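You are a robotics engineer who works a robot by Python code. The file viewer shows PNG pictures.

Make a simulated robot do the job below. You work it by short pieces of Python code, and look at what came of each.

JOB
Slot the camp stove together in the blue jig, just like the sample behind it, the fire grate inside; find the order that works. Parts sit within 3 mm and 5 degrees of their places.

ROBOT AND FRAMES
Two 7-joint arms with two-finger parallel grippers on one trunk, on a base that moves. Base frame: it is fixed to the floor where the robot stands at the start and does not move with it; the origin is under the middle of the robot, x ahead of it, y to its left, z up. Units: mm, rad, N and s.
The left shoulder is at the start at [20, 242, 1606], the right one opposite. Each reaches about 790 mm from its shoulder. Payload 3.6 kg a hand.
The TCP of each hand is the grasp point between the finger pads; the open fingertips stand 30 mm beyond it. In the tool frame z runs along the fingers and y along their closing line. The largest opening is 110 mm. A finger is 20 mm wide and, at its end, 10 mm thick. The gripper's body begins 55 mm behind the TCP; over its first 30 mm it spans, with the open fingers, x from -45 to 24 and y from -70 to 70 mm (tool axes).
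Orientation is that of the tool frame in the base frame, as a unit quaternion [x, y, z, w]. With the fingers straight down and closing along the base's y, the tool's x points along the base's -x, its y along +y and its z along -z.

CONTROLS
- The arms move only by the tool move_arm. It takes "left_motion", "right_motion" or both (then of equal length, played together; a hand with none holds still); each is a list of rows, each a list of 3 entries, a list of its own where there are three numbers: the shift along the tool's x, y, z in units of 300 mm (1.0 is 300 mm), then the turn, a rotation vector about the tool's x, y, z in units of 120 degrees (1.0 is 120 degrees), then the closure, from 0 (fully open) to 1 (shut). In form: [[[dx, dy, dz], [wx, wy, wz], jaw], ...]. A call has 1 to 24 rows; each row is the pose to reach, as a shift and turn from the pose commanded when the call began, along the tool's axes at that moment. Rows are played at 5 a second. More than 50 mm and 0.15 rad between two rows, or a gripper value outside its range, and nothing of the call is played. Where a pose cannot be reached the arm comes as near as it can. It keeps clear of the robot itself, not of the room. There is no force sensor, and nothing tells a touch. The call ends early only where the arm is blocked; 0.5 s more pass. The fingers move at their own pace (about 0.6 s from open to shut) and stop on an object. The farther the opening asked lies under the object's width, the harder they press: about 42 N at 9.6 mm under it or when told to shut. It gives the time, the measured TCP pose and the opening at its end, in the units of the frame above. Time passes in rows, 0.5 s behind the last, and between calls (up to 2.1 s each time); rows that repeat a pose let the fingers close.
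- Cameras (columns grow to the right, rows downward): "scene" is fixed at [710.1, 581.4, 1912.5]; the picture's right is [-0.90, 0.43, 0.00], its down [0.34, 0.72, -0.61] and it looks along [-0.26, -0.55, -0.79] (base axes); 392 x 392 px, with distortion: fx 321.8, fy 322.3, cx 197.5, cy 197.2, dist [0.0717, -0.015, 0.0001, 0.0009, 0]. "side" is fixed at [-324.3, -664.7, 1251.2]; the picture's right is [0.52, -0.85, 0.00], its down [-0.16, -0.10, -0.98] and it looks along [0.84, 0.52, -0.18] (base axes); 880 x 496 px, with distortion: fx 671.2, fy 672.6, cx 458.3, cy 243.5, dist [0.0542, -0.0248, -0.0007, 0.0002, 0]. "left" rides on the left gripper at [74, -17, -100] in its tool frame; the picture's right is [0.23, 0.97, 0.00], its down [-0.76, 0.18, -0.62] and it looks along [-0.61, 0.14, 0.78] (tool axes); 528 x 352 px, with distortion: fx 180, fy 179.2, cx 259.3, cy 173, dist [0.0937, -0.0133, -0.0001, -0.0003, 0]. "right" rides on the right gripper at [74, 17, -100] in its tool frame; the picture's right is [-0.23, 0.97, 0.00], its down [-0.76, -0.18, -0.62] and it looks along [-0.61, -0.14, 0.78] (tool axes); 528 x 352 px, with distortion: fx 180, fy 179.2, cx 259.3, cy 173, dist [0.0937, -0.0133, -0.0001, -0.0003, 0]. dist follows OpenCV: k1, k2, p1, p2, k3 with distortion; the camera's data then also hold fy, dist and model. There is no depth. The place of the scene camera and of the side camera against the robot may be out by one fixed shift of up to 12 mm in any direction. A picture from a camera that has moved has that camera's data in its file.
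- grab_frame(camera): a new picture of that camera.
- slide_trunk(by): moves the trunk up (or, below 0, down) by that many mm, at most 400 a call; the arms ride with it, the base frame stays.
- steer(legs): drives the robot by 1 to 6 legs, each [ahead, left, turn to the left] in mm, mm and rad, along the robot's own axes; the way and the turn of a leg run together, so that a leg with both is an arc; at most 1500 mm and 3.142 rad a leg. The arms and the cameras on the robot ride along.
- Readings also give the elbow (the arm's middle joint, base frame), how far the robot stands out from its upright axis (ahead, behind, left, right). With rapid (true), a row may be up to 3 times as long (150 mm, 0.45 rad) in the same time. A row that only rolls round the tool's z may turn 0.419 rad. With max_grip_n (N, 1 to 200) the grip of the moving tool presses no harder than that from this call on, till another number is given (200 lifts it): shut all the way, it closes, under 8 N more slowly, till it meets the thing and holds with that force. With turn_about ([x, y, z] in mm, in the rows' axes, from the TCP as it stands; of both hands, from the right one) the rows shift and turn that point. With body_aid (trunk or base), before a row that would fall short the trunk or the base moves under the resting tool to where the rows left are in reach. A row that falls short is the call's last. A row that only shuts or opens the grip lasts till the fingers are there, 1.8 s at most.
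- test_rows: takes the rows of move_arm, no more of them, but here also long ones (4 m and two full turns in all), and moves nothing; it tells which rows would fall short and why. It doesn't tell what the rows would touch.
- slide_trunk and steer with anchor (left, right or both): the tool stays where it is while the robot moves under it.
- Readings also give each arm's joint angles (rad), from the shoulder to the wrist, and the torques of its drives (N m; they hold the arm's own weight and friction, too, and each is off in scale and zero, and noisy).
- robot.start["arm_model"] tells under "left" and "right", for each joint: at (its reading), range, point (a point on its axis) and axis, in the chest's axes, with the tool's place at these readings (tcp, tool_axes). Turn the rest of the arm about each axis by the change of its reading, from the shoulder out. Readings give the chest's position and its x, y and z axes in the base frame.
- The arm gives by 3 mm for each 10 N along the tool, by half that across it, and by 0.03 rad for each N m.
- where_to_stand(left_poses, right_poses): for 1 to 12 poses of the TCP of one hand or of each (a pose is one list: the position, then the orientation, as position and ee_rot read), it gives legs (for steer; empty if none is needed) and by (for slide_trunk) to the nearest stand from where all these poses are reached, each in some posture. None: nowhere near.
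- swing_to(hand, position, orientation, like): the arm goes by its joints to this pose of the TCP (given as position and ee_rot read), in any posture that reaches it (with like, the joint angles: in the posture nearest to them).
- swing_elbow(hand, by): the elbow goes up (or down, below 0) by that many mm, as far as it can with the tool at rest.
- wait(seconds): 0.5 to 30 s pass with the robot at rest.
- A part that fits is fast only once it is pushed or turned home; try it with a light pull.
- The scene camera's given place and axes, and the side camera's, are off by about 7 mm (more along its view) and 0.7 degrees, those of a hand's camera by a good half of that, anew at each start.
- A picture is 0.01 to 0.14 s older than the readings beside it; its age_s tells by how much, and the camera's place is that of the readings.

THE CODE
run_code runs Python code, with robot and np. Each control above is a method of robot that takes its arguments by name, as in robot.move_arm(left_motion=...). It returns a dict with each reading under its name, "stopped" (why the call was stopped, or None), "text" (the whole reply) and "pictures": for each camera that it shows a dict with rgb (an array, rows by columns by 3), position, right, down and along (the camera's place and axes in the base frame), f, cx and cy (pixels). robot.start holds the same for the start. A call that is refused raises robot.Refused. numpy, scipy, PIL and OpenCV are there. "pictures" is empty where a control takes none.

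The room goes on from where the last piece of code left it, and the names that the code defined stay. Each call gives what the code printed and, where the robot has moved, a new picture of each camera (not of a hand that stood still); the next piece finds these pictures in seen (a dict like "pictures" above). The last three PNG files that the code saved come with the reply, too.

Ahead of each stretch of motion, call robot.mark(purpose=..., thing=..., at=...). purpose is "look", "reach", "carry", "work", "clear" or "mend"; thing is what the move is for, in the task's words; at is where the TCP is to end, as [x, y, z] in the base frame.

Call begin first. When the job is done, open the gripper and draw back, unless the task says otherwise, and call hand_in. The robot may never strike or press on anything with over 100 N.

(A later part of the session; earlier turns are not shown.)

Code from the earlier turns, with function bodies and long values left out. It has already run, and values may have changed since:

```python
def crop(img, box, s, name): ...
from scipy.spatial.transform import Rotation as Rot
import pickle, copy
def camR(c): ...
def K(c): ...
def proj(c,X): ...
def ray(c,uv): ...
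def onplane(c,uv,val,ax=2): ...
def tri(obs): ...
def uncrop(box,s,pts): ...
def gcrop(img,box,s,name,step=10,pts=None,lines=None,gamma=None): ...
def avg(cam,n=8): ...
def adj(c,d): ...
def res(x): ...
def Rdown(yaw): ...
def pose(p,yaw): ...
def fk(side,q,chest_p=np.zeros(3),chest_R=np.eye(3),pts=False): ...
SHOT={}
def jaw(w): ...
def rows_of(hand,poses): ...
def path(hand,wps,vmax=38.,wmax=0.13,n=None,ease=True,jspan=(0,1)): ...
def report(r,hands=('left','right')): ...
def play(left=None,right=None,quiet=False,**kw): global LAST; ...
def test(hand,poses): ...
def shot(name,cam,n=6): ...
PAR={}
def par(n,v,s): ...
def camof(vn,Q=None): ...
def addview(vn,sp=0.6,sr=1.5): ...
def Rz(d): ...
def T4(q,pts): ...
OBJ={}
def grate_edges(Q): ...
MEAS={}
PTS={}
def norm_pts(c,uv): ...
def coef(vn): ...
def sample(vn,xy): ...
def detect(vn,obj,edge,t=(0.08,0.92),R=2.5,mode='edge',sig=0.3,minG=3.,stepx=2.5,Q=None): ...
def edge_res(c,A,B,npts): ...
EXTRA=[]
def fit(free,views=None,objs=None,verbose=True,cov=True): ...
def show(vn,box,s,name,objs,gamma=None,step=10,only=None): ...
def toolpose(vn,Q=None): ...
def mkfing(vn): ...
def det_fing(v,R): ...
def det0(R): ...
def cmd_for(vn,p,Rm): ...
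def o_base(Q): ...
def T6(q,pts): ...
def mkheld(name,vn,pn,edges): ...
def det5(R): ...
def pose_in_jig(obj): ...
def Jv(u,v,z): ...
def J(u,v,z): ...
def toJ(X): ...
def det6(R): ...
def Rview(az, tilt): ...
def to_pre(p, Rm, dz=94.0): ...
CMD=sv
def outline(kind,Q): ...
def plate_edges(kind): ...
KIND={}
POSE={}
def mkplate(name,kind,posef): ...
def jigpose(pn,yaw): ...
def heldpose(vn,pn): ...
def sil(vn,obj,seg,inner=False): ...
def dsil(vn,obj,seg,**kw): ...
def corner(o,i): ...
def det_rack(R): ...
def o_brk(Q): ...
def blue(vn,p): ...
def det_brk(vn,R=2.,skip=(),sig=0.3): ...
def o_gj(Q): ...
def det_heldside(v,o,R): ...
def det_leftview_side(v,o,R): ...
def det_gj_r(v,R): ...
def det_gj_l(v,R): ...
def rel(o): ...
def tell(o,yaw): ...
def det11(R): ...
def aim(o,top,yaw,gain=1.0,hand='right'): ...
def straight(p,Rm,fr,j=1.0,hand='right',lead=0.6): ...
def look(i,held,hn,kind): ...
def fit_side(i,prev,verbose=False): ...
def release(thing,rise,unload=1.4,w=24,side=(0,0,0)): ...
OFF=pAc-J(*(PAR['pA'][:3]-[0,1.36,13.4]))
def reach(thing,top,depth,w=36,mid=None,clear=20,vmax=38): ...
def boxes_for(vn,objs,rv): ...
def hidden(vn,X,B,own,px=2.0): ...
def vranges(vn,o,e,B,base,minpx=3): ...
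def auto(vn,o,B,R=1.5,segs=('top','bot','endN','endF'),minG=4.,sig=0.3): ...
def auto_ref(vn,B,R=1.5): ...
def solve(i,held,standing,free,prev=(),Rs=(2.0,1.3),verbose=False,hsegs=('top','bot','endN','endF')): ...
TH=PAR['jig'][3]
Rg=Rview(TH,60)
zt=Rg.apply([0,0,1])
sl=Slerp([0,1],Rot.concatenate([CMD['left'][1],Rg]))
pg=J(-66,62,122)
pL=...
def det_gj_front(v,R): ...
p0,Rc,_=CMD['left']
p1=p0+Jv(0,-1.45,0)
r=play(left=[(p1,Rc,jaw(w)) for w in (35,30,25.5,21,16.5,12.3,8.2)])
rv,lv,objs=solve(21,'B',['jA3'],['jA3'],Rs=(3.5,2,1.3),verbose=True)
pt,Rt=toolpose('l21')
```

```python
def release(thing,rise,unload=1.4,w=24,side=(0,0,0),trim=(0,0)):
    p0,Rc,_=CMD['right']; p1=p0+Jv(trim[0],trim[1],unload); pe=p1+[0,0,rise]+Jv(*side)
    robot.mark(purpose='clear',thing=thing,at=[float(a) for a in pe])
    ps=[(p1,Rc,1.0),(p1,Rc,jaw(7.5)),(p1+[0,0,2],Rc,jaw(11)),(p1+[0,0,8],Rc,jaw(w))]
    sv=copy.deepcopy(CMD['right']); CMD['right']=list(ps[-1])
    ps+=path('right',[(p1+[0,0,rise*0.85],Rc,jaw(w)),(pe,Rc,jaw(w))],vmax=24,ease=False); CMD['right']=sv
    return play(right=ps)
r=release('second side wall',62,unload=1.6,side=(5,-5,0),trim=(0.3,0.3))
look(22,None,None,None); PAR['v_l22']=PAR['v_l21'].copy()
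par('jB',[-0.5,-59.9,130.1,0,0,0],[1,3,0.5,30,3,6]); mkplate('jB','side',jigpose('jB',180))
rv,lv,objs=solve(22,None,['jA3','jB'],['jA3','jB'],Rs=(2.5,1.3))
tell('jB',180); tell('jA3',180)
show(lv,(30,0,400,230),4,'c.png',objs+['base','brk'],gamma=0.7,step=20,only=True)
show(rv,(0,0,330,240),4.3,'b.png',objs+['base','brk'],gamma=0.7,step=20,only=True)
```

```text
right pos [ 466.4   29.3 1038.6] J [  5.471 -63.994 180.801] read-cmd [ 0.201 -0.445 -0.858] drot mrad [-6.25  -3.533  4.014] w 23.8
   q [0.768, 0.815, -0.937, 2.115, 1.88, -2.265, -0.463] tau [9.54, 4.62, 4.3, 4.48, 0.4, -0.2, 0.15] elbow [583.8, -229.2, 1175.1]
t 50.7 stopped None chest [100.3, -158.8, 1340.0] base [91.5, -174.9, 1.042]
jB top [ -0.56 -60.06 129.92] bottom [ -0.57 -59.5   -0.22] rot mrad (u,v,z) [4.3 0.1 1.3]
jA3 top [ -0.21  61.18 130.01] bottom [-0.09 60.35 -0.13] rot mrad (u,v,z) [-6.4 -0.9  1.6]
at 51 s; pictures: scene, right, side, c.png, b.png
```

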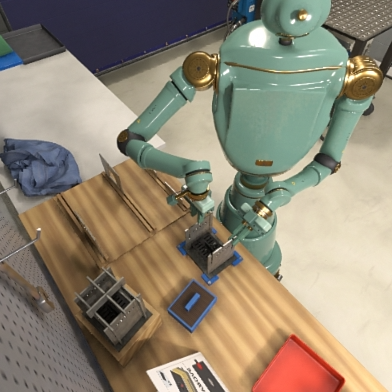

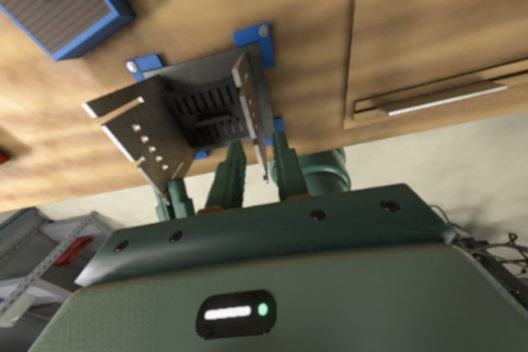

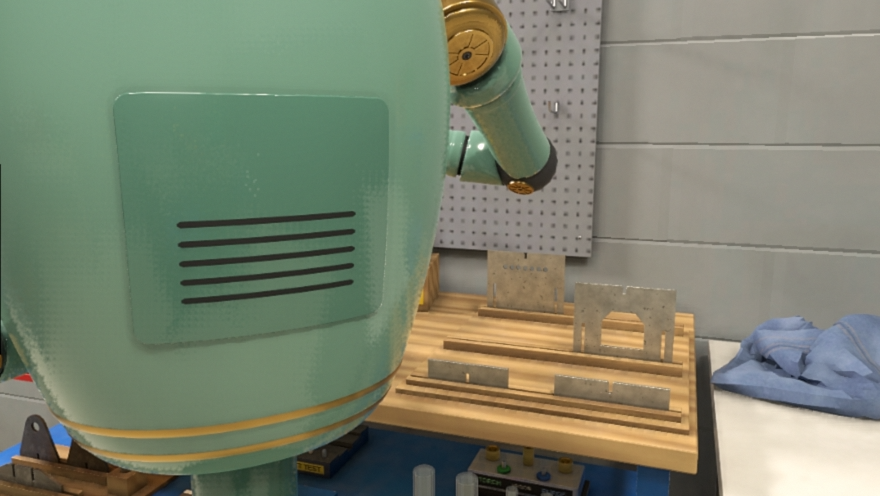

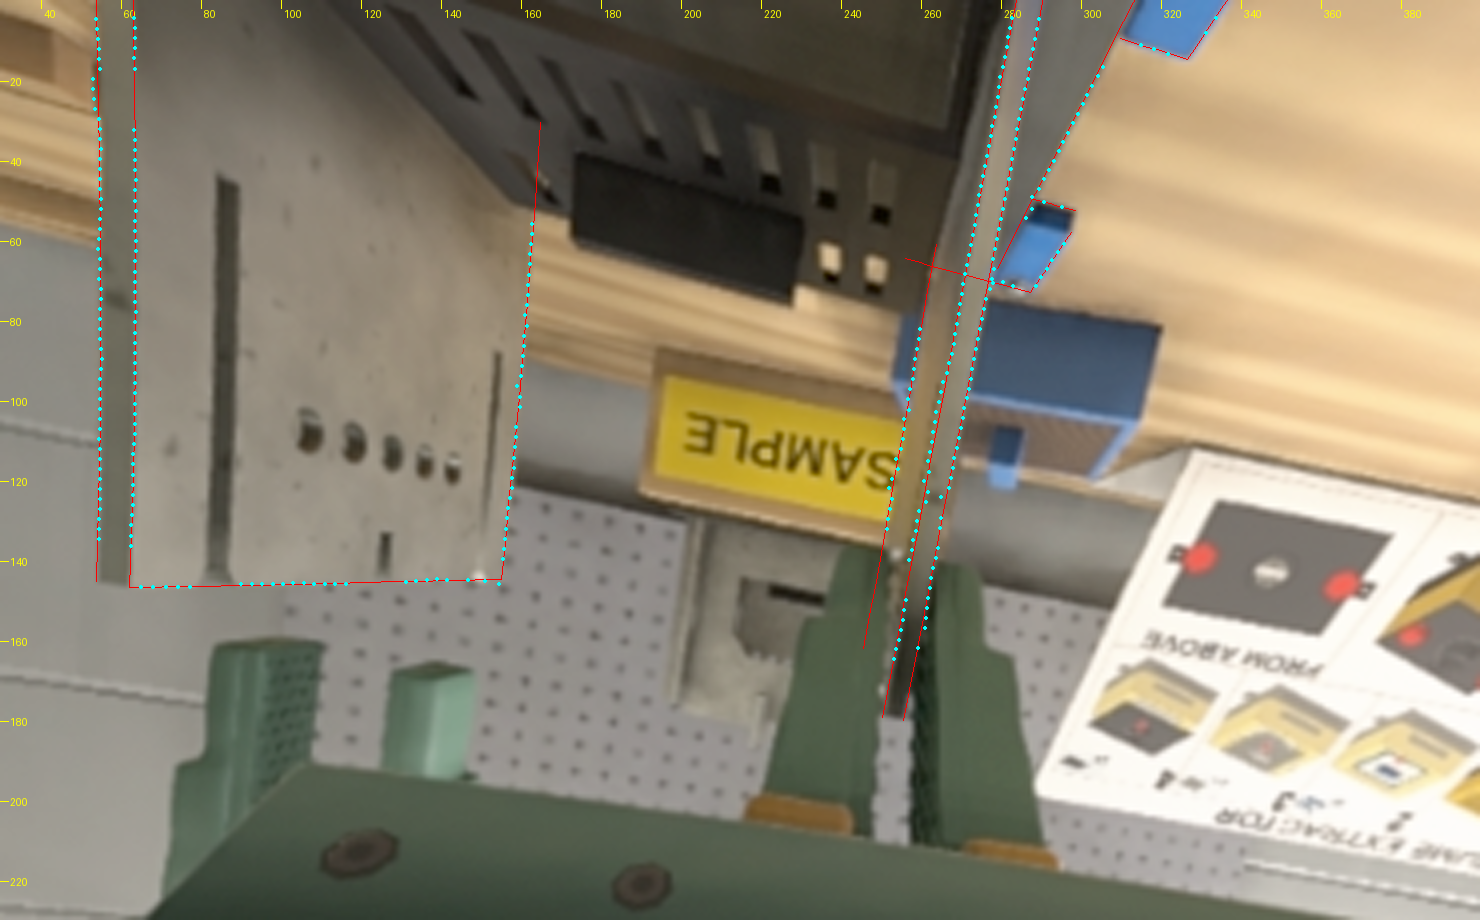

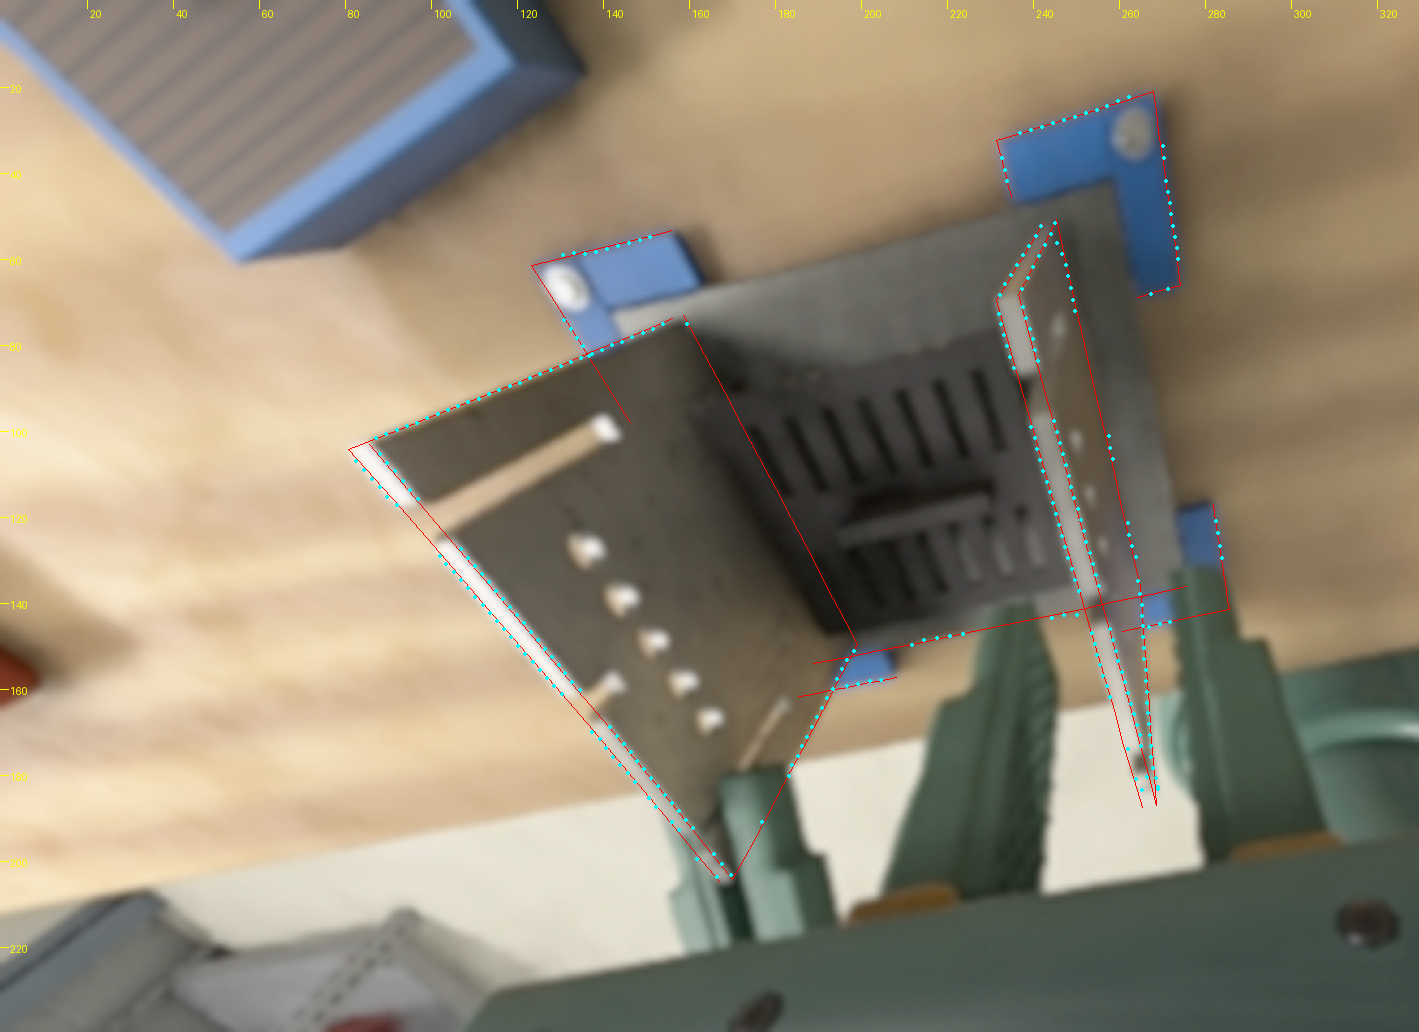

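```python
ps,pg,ok=reach('back plate',(310.2,-290.1,129.2),13,w=36,mid=(150,-190,196))
print(np.round([toJ(p[0]) for p in ps],1))
if ok and len(ps)<=24:
    robot.mark(purpose='reach',thing='back plate',at=[float(a) for a in pg])
    r=play(right=ps)
    shot('r23','right'); addview('r23',1.5,3); mkfing('r23'); shot('sd23','side'); shot('l23','left'); addview('l23',1.5,3); PAR['v_l23']=PAR['v_l22'].copy()
    par('hK',[-1,0.25,-12,3,0,4],[3,3,3,10,30,10]); mkplate('K23','front',heldpose('r23','hK'))
    show('r23',(170,0,330,215),6,'b.png',['K23'],gamma=0.7)
    gcrop(SHOT['r23']['rgb'],(170,0,330,215),6,'a.png',gamma=0.7)
    show('l23',(30,0,400,230),4,'c.png',['jA3','jB'],gamma=0.7,step=20)
```

```text
18
every row is in reach
[[  10.8  -69.1  182.7]
 [  27.4  -85.5  185.5]
 [  50.  -106.9  189. ]
 [  73.2 -127.6  191.9]
 [  97.1 -147.6  194.2]
 [ 121.5 -166.8  195.7]
 [ 146.5 -185.1  196.4]
 [ 172.1 -202.2  196.4]
 [ 198.3 -217.8  196.1]
 [ 225.1 -233.1  195.7]
 [ 252.7 -249.   195. ]
 [ 281.  -266.6  193.9]
 [ 303.1 -282.3  185.1]
 [ 310.7 -288.   179.6]
 [ 310.7 -288.   163.8]
 [ 310.7 -288.   143.1]
 [ 310.7 -288.   125.4]
 [ 310.7 -288.   116.6]]
right pos [ 816.2 -118.9  972.2] J [ 312.438 -287.812  114.401] read-cmd [ 1.682  0.616 -2.196] drot mrad [-8.75   1.839  4.541] w 19.9
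   q [0.642, 1.1, -0.634, 1.063, 1.731, -1.688, -0.454] tau [8.9, 16.61, 4.32, 3.57, 0.33, -0.24, 0.19] elbow [606.9, -312.5, 1221.2]
t 55.2 stopped None chest [100.7, -159.4, 1339.6] base [91.5, -174.9, 1.042]
at 56 s; pictures: scene, right, side, b.png, a.png, c.png
```

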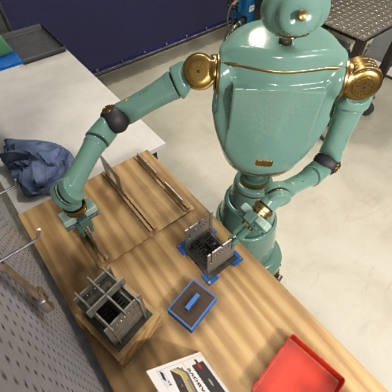

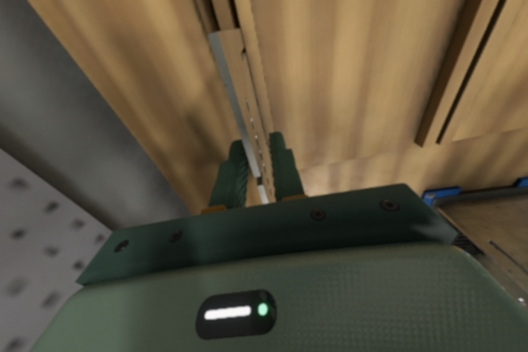

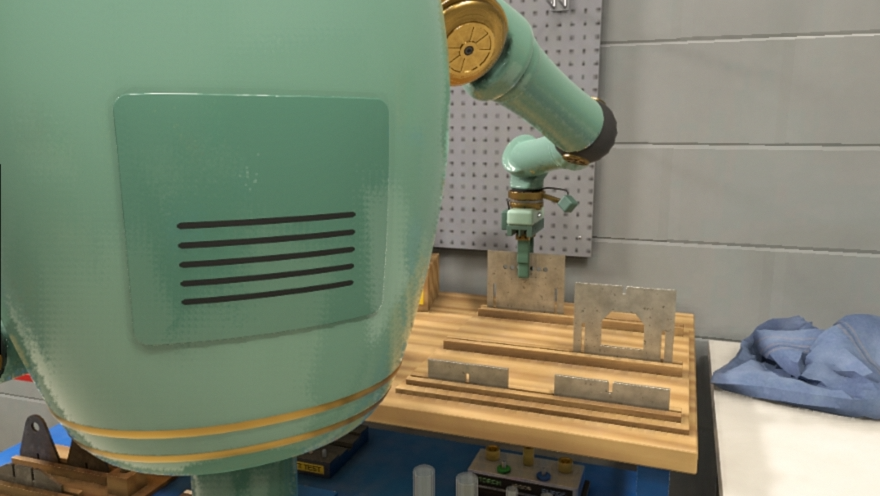

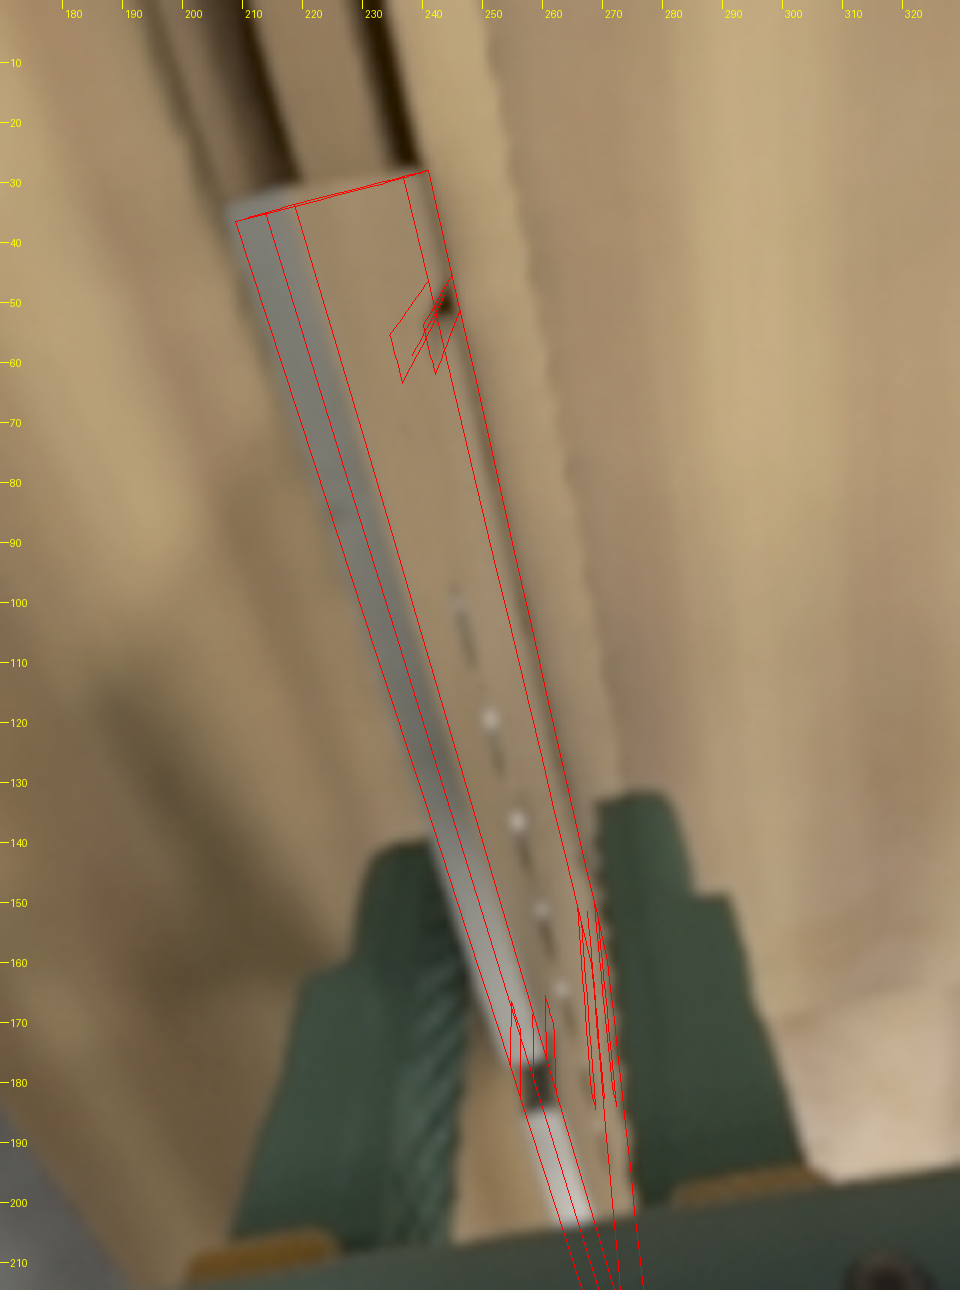

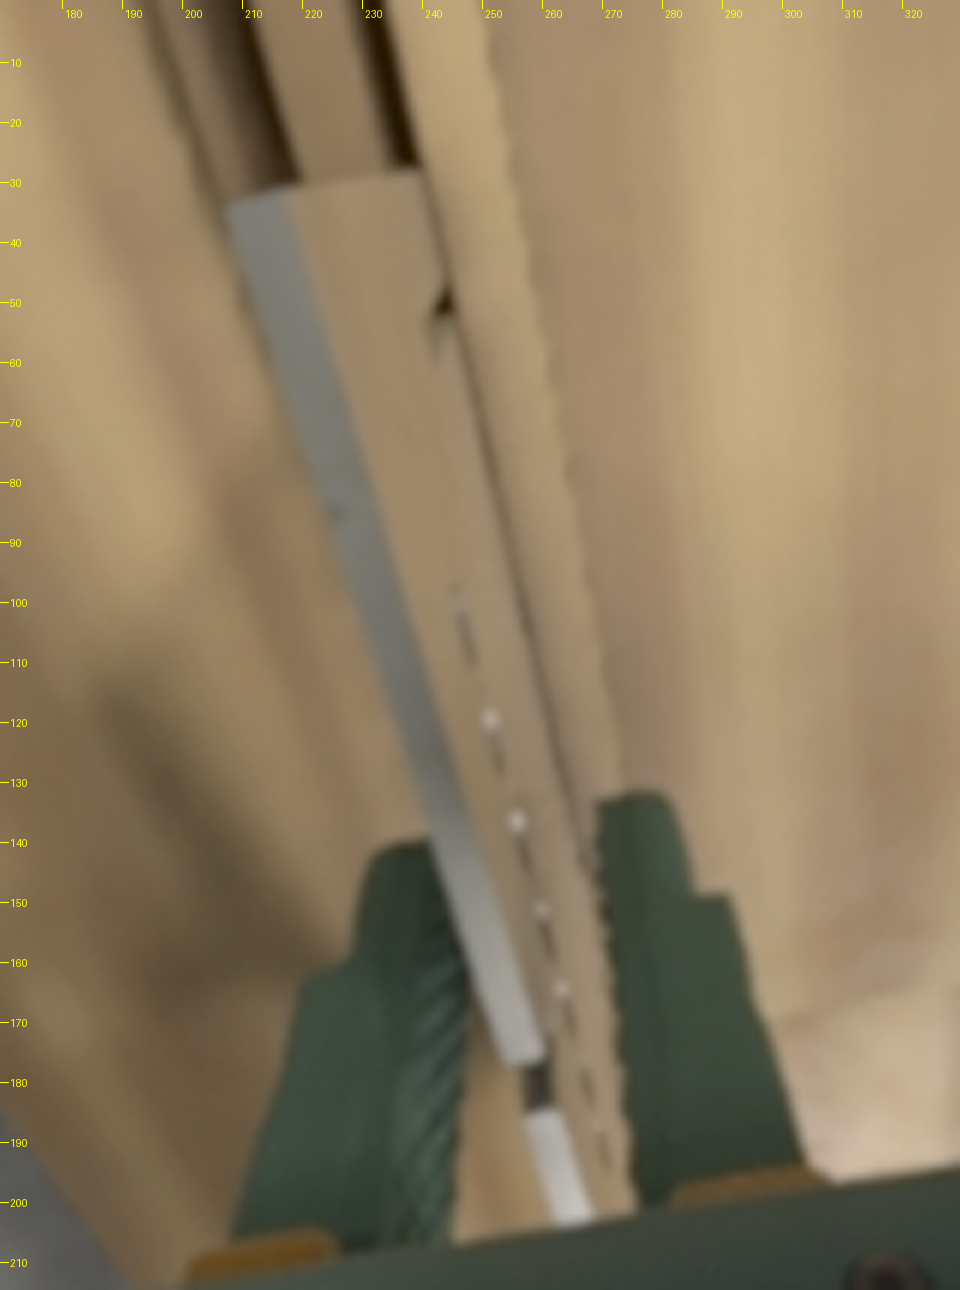

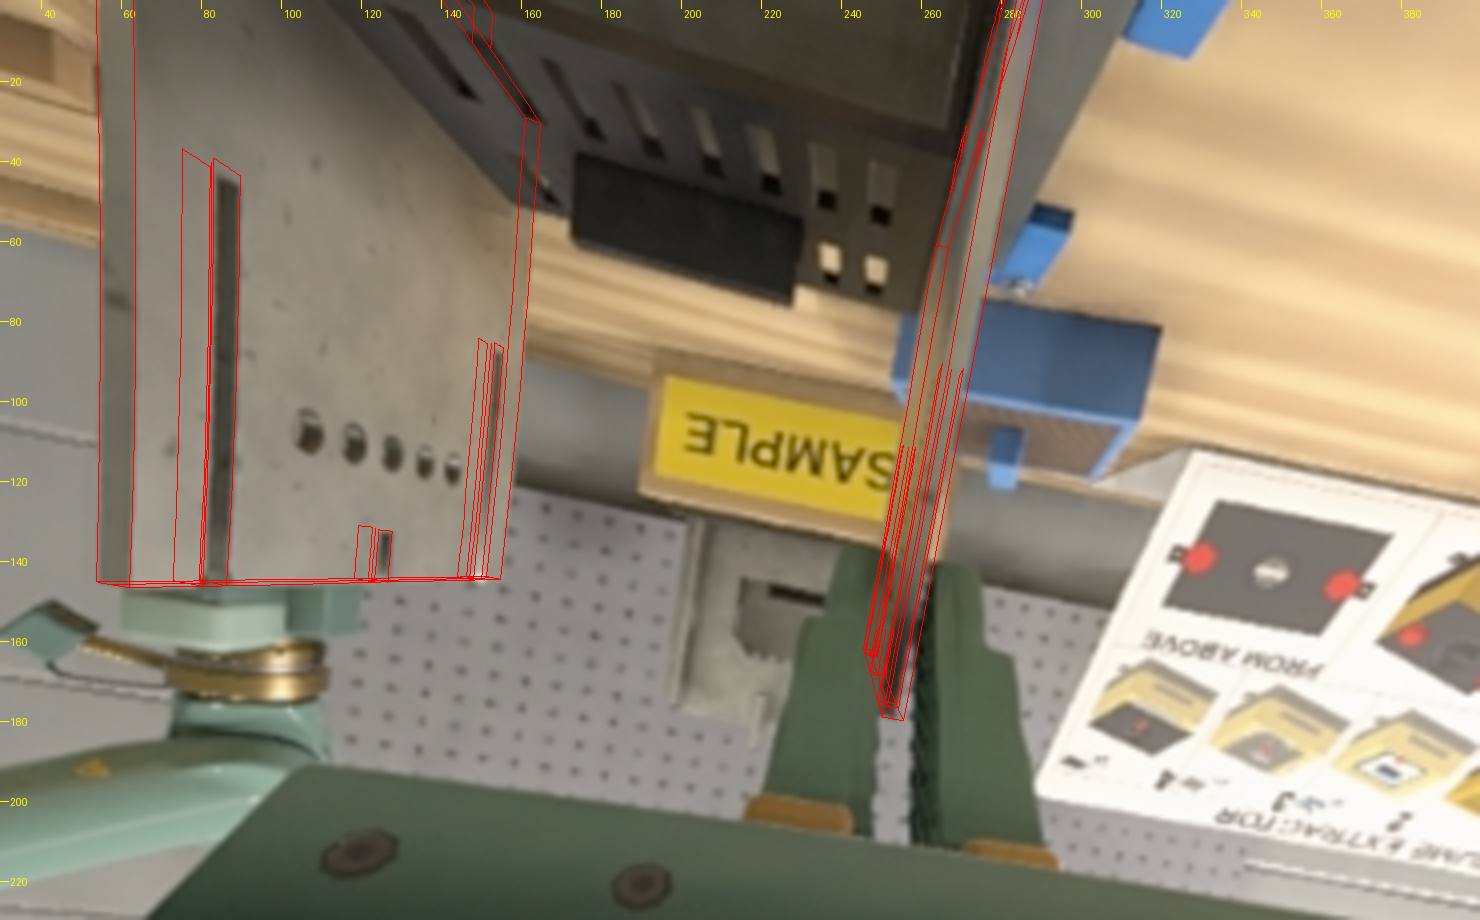

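```python
p0,Rc,_=CMD['right']
pj=J(45,0.4,261)+OFF
ps=path('right',[(p0+[0,0,34],Rc,1.),(J(285,-265,195)+OFF,Rc,1.),(J(175,-160,266)+OFF,Rc,1.),(J(66,-28,274)+OFF,Rc,1.),(pj,Rc,1.)],vmax=34)
ps=[(p,Rm,1.0) for p,Rm,_ in ps]
print(len(ps)); t=test('right',ps)
if 'every row' in t['text']:
    r=play(right=[(p0,Rc,1.0)]); assert 3<r['right_width']<5
    robot.mark(purpose='carry',thing='back plate',at=[float(a) for a in J(45,0,117)])
    r=play(right=ps)
    par('hK',[0.3,0.25,-13,3,0,4],[3,0.15,3,1.5,30,1.5])
    rv,lv,o=look(24,'K','hK','front'); PAR['v_l24']=PAR['v_l22'].copy()
    show(rv,(150,0,400,215),6,'b.png',[o,'jA3','jB','base','brk'],gamma=0.7)
    show(lv,(30,0,330,230),5,'c.png',[o,'jA3','jB','brk'],gamma=0.7)
    gcrop(SHOT[rv]['rgb'],(150,0,400,215),6,'a.png',gamma=0.7)
```

```text
15
every row is in reach
right pos [ 816.  -120.   973.1] J [ 311.993 -288.838  115.301] read-cmd [ 1.482 -0.484 -1.296] drot mrad [-8.428 -0.97   1.732] w 3.8
   q [0.644, 1.1, -0.634, 1.065, 1.731, -1.689, -0.45] tau [9.09, 16.21, 4.58, 3.92, 0.49, -0.06, 0.11] elbow [606.9, -312.5, 1221.2]
t 57.0 stopped None chest [100.8, -159.6, 1339.6] base [91.5, -174.9, 1.042]
right pos [ 488.8  103.6 1116.1] J [ 44.17    3.271 258.301] read-cmd [-1.439  0.487 -3.096] drot mrad [-8.75   1.839  4.541] w 3.8
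   q [1.164, 0.712, -1.077, 1.85, 2.152, -2.327, 1.112] tau [13.22, 3.56, 6.52, 3.95, 0.4, -0.2, 0.17] elbow [594.8, -158.0, 1239.3]
t 60.6 stopped None chest [100.9, -159.1, 1340.0] base [91.5, -174.9, 1.042]
at 61 s; pictures: scene, right, side, b.png, c.png, a.png
```

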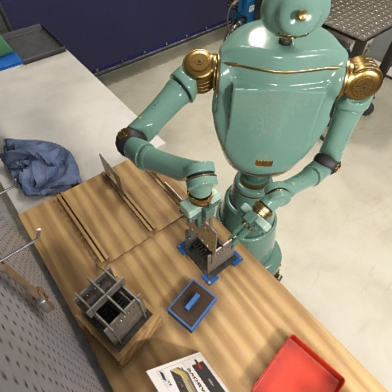

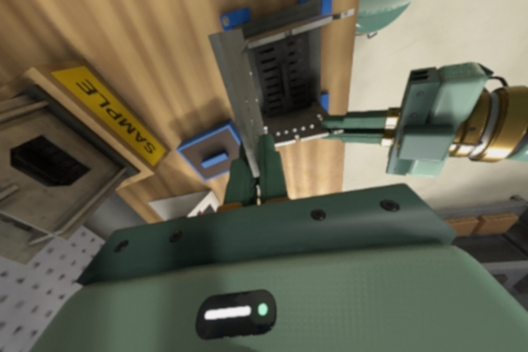

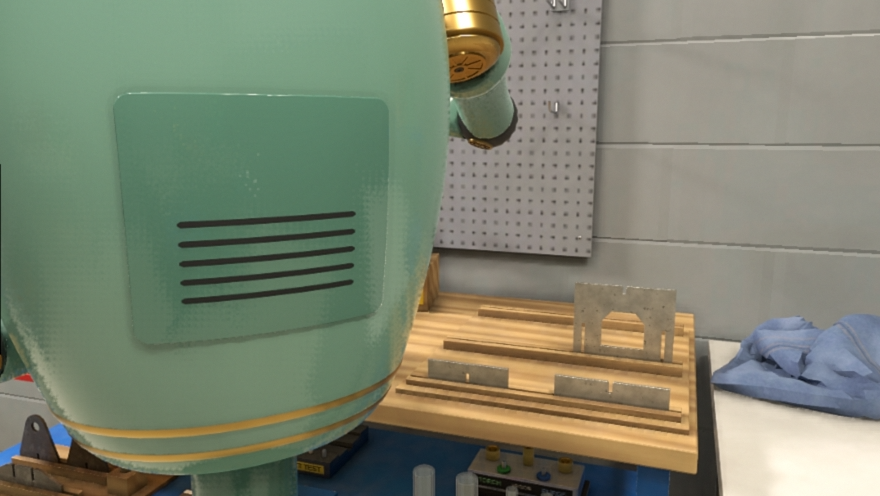

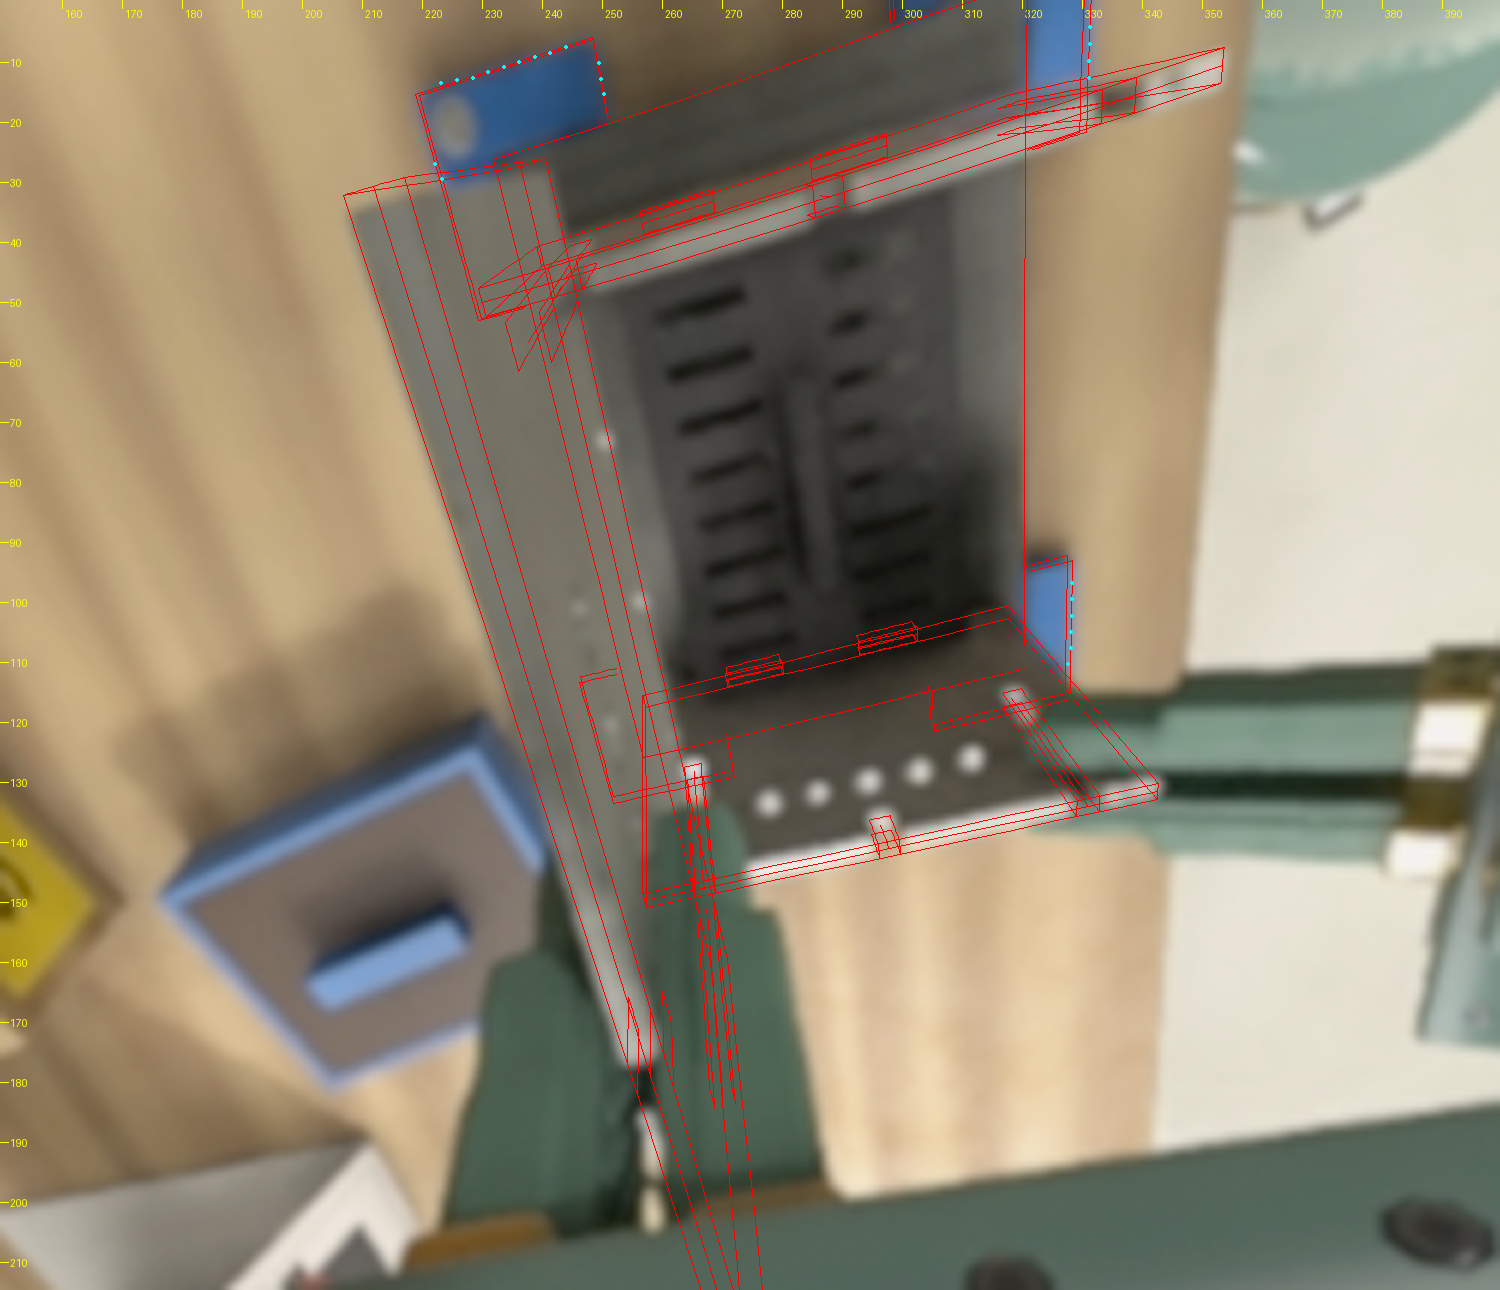

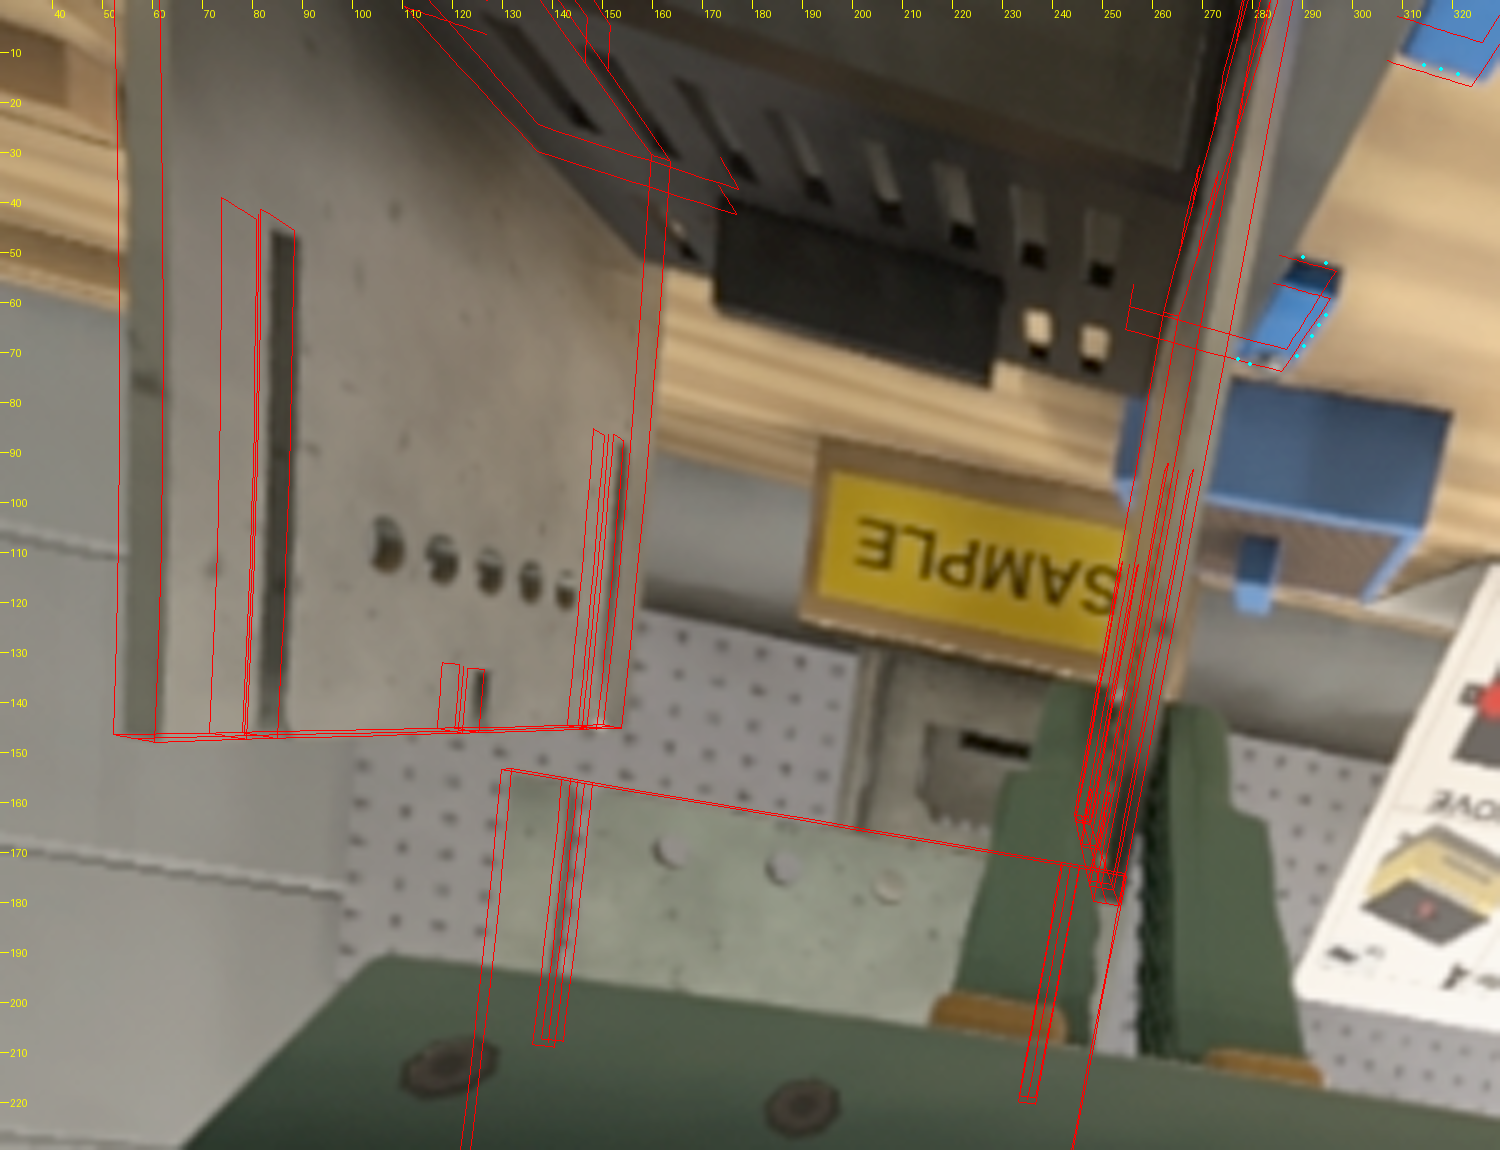

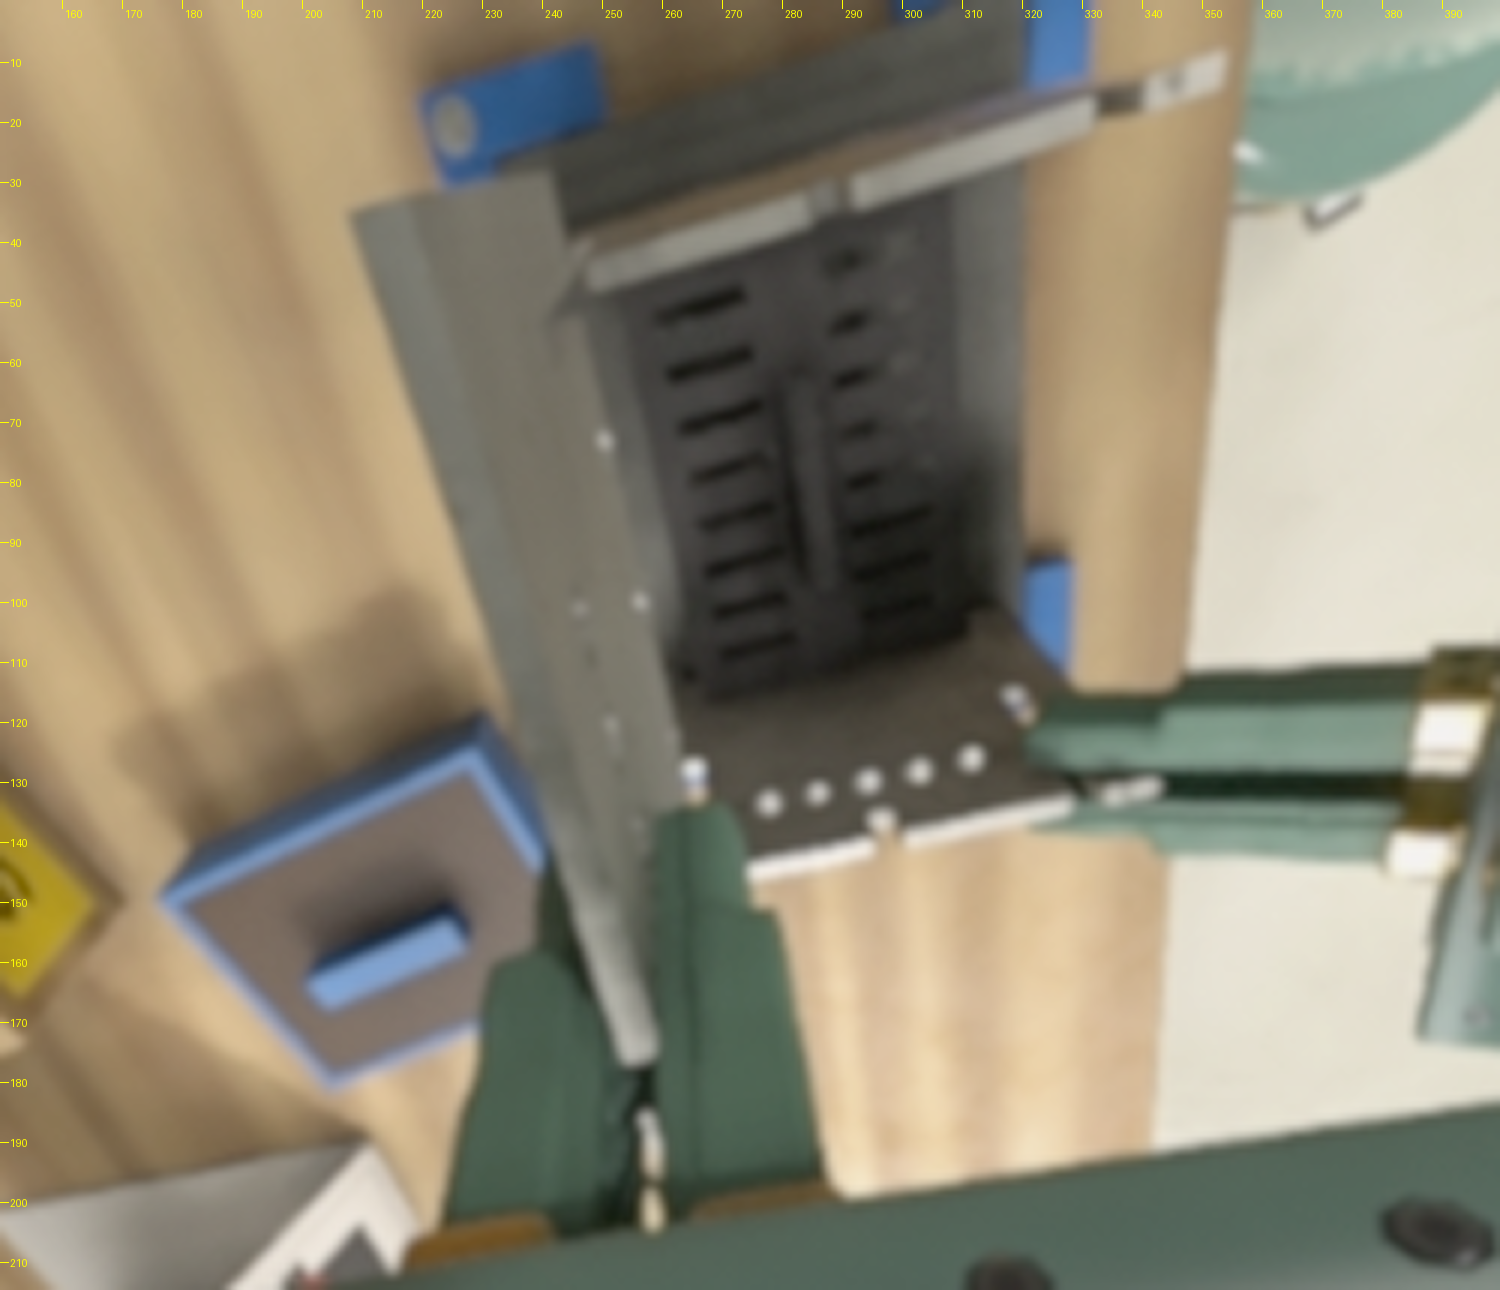

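```python
def same_pose(vn,old):
    c0=camof(old); PAR['v_'+vn]=np.zeros(6); c=camof(vn); Rm=camR(c)
    PAR['v_'+vn]=np.r_[Rm@(c0['position']-c['position']),1000*Rot.from_matrix(Rm@camR(c0).T).as_rotvec()]
def boxes_for(vn,objs,rv):
    B=[]
    for o in objs:
        p,Rm=POSE[o](PAR); L,H=PAR['d_'+KIND[o]][:2]; B.append((o,p,Rm,np.array([-L,-2,-H]),np.array([L,2,0.])))
    p,Rm=jigpose('gj',-90)(PAR); B.append(('gj',p,Rm,np.array([-56,-41,-28.]),np.array([56,41,0.]))); B.append(('gj',p,Rm,np.array([-25,-3,0.]),np.array([25,3,16.])))
    for v in (rv,'l'+rv[1:]):
        p,Rt=toolpose(v); w=SHOT[v]['read'][SHOT[v]['cam']+'_width']/2
        for sg in (-1,1):
            for (y1,z0,z1) in ((10.5,0,31),(16,-55,8)):
                ys=sorted([sg*(w+0.3),sg*(w+y1)]); B.append(('hand',p,Rt,np.array([-10.5,ys[0],z0]),np.array([10.5,ys[1],z1])))
        B.append(('hand',p,Rt,np.array([-45,-72,-150.]),np.array([25,72,-53.])))
        if v!=vn: B.append(('hand',p,Rt,np.array([50,-35,-135.]),np.array([105,45,-80.])))
    return B
def newwall(name,old,yaw=180):
    par(name,PAR[old],[0.5,2,0.3,20,1.5,4]); mkplate(name,'side',jigpose(name,yaw))
def extra_r(rv,objs,R=1.3):
    """ends and slot mouths of the walls' top faces, seen from above"""
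    B=boxes_for(rv,objs,rv)
    for o in objs:
        if KIND[o]=='side':
            for e in ('xtN','xtF'):
                MEAS.pop((rv,o,e),None); X=OBJ[o](PAR)[e]
                if not hidden(rv,X,B,o).any(): detect(rv,o,e,t=(0.35,0.65),R=R,sig=0.4)
def extra_l(lv,o,objs,R=1.3):
    B=boxes_for(lv,objs,'r'+lv[1:])
    for e in ('sNb-','sNa+'):
        rg=vranges(lv,o,e,B,[(0.08,0.9)])
        if rg: detect(lv,o,e,t=rg,R=R,sig=0.6,minG=3)
same_pose('l24','l22'); PAR['hK'][0]=-0.8
newwall('wA24','jA3'); newwall('wB24','jB')
EXTRA[:]=EXTRA[:2]
WL=['wA24','wB24']
def flat(names):
    return lambda Q:np.concatenate([np.array([(Q[n][1]+0.130*Q[n][3]-(60.25 if 'A' in n else -59.75))/0.25]) for n in names])
EXTRA.append(flat(WL))
rv,lv,objs=solve(24,'K',WL,['hK']+WL,Rs=(2.5,1.5,1.3)); extra_r(rv,objs)
fit(['v_r24','v_l24','hK']+WL,views=[rv,lv])
tell('wA24',180); tell('wB24',180); tell('K24',90)
show(rv,(150,0,400,215),6,'b.png',objs+['base','brk'],gamma=0.7,only=True)
show(lv,(30,0,330,230),5,'c.png',objs+['base','brk'],gamma=0.7,only=True)
```

```text
v_r24 [-1.48 -1.34 -2.52  0.26  0.53 -2.95] +- [0.69 0.63 0.5  1.79 1.69 1.6 ]
v_l24 [-1.2  -0.26 -0.35 -0.9   1.37 -2.17] +- [0.41 0.37 0.27 1.51 1.53 1.65]
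hK [ -0.44   0.27 -14.41   1.45  -3.29   4.35] +- [0.06 0.1  0.47 1.03 1.49 1.25]
wA24 [ -0.07  59.95 129.96   1.04  -1.04  -0.67] +- [0.33 0.3  0.28 2.43 1.46 2.08]
wB24 [ -0.48 -59.72 130.1   -0.25  -0.17   1.23] +- [0.29 0.28 0.24 2.03 1.41 1.71]
l24 brk.NLvt:0.06/0.04(3) brk.NLeut:0.03/0.08(3) brk.FLut:0.04/0.47(3) brk.FLvt:0.03/0.11(5) brk.FLeub:-0.30/0.06(2) base.L:-0.17/0.23(17) wA24.bot+:-0.05/0.00(2) wA24.endN+:-0.03/0.34(20) wA24.endF-:0.17/0.24(68) wA24.endF+:-0.15/0.35(60) wB24.top-:0.01/0.45(20) wB24.endN-:0.01/0.15(27) wB24.endF+:0.07/0.29(52) wB24.endF-:-0.09/0.10(49) K24.bot-:-0.17/0.59(33) K24.endN+:-0.40/0.67(7) K24.endF+:-0.00/0.14(6) 
r24 brk.NRut:-0.02/0.02(4) brk.NLut:0.03/0.16(6) brk.FRut:0.25/0.18(2) brk.FRvt:-0.16/0.20(9) brk.FReub:0.04/0.05(3) base.N:-0.06/0.14(21) wA24.top-:-0.13/0.10(19) wA24.endF+:-0.05/0.13(6) wB24.top-:0.12/0.14(34) wB24.top+:-0.31/0.15(36) wB24.bot+:-0.14/0.31(19) wB24.endF+:-0.52/0.49(11) K24.top-:-0.05/0.36(51) K24.top+:0.02/0.17(16) K24.bot+:-0.12/0.16(32) K24.endN+:-0.01/0.23(9) K24.xtN:0.05/0.04(2) wB24.xtF:0.23/0.06(2) 
wA24 top [ -0.07  59.95 129.96] bottom [ 0.06 60.08 -0.18] rot mrad (u,v,z) [ 1.  -1.  -0.7]
wB24 top [ -0.48 -59.72 130.1 ] bottom [ -0.46 -59.75  -0.05] rot mrad (u,v,z) [-0.3 -0.2  1.2]
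K24 top [ 44.28   1.36 273.5 ] bottom [ 44.09   1.08 143.59] rot mrad (u,v,z) [-2.2  1.4 -0.5]
at 61 s; pictures: b.png, c.png
```

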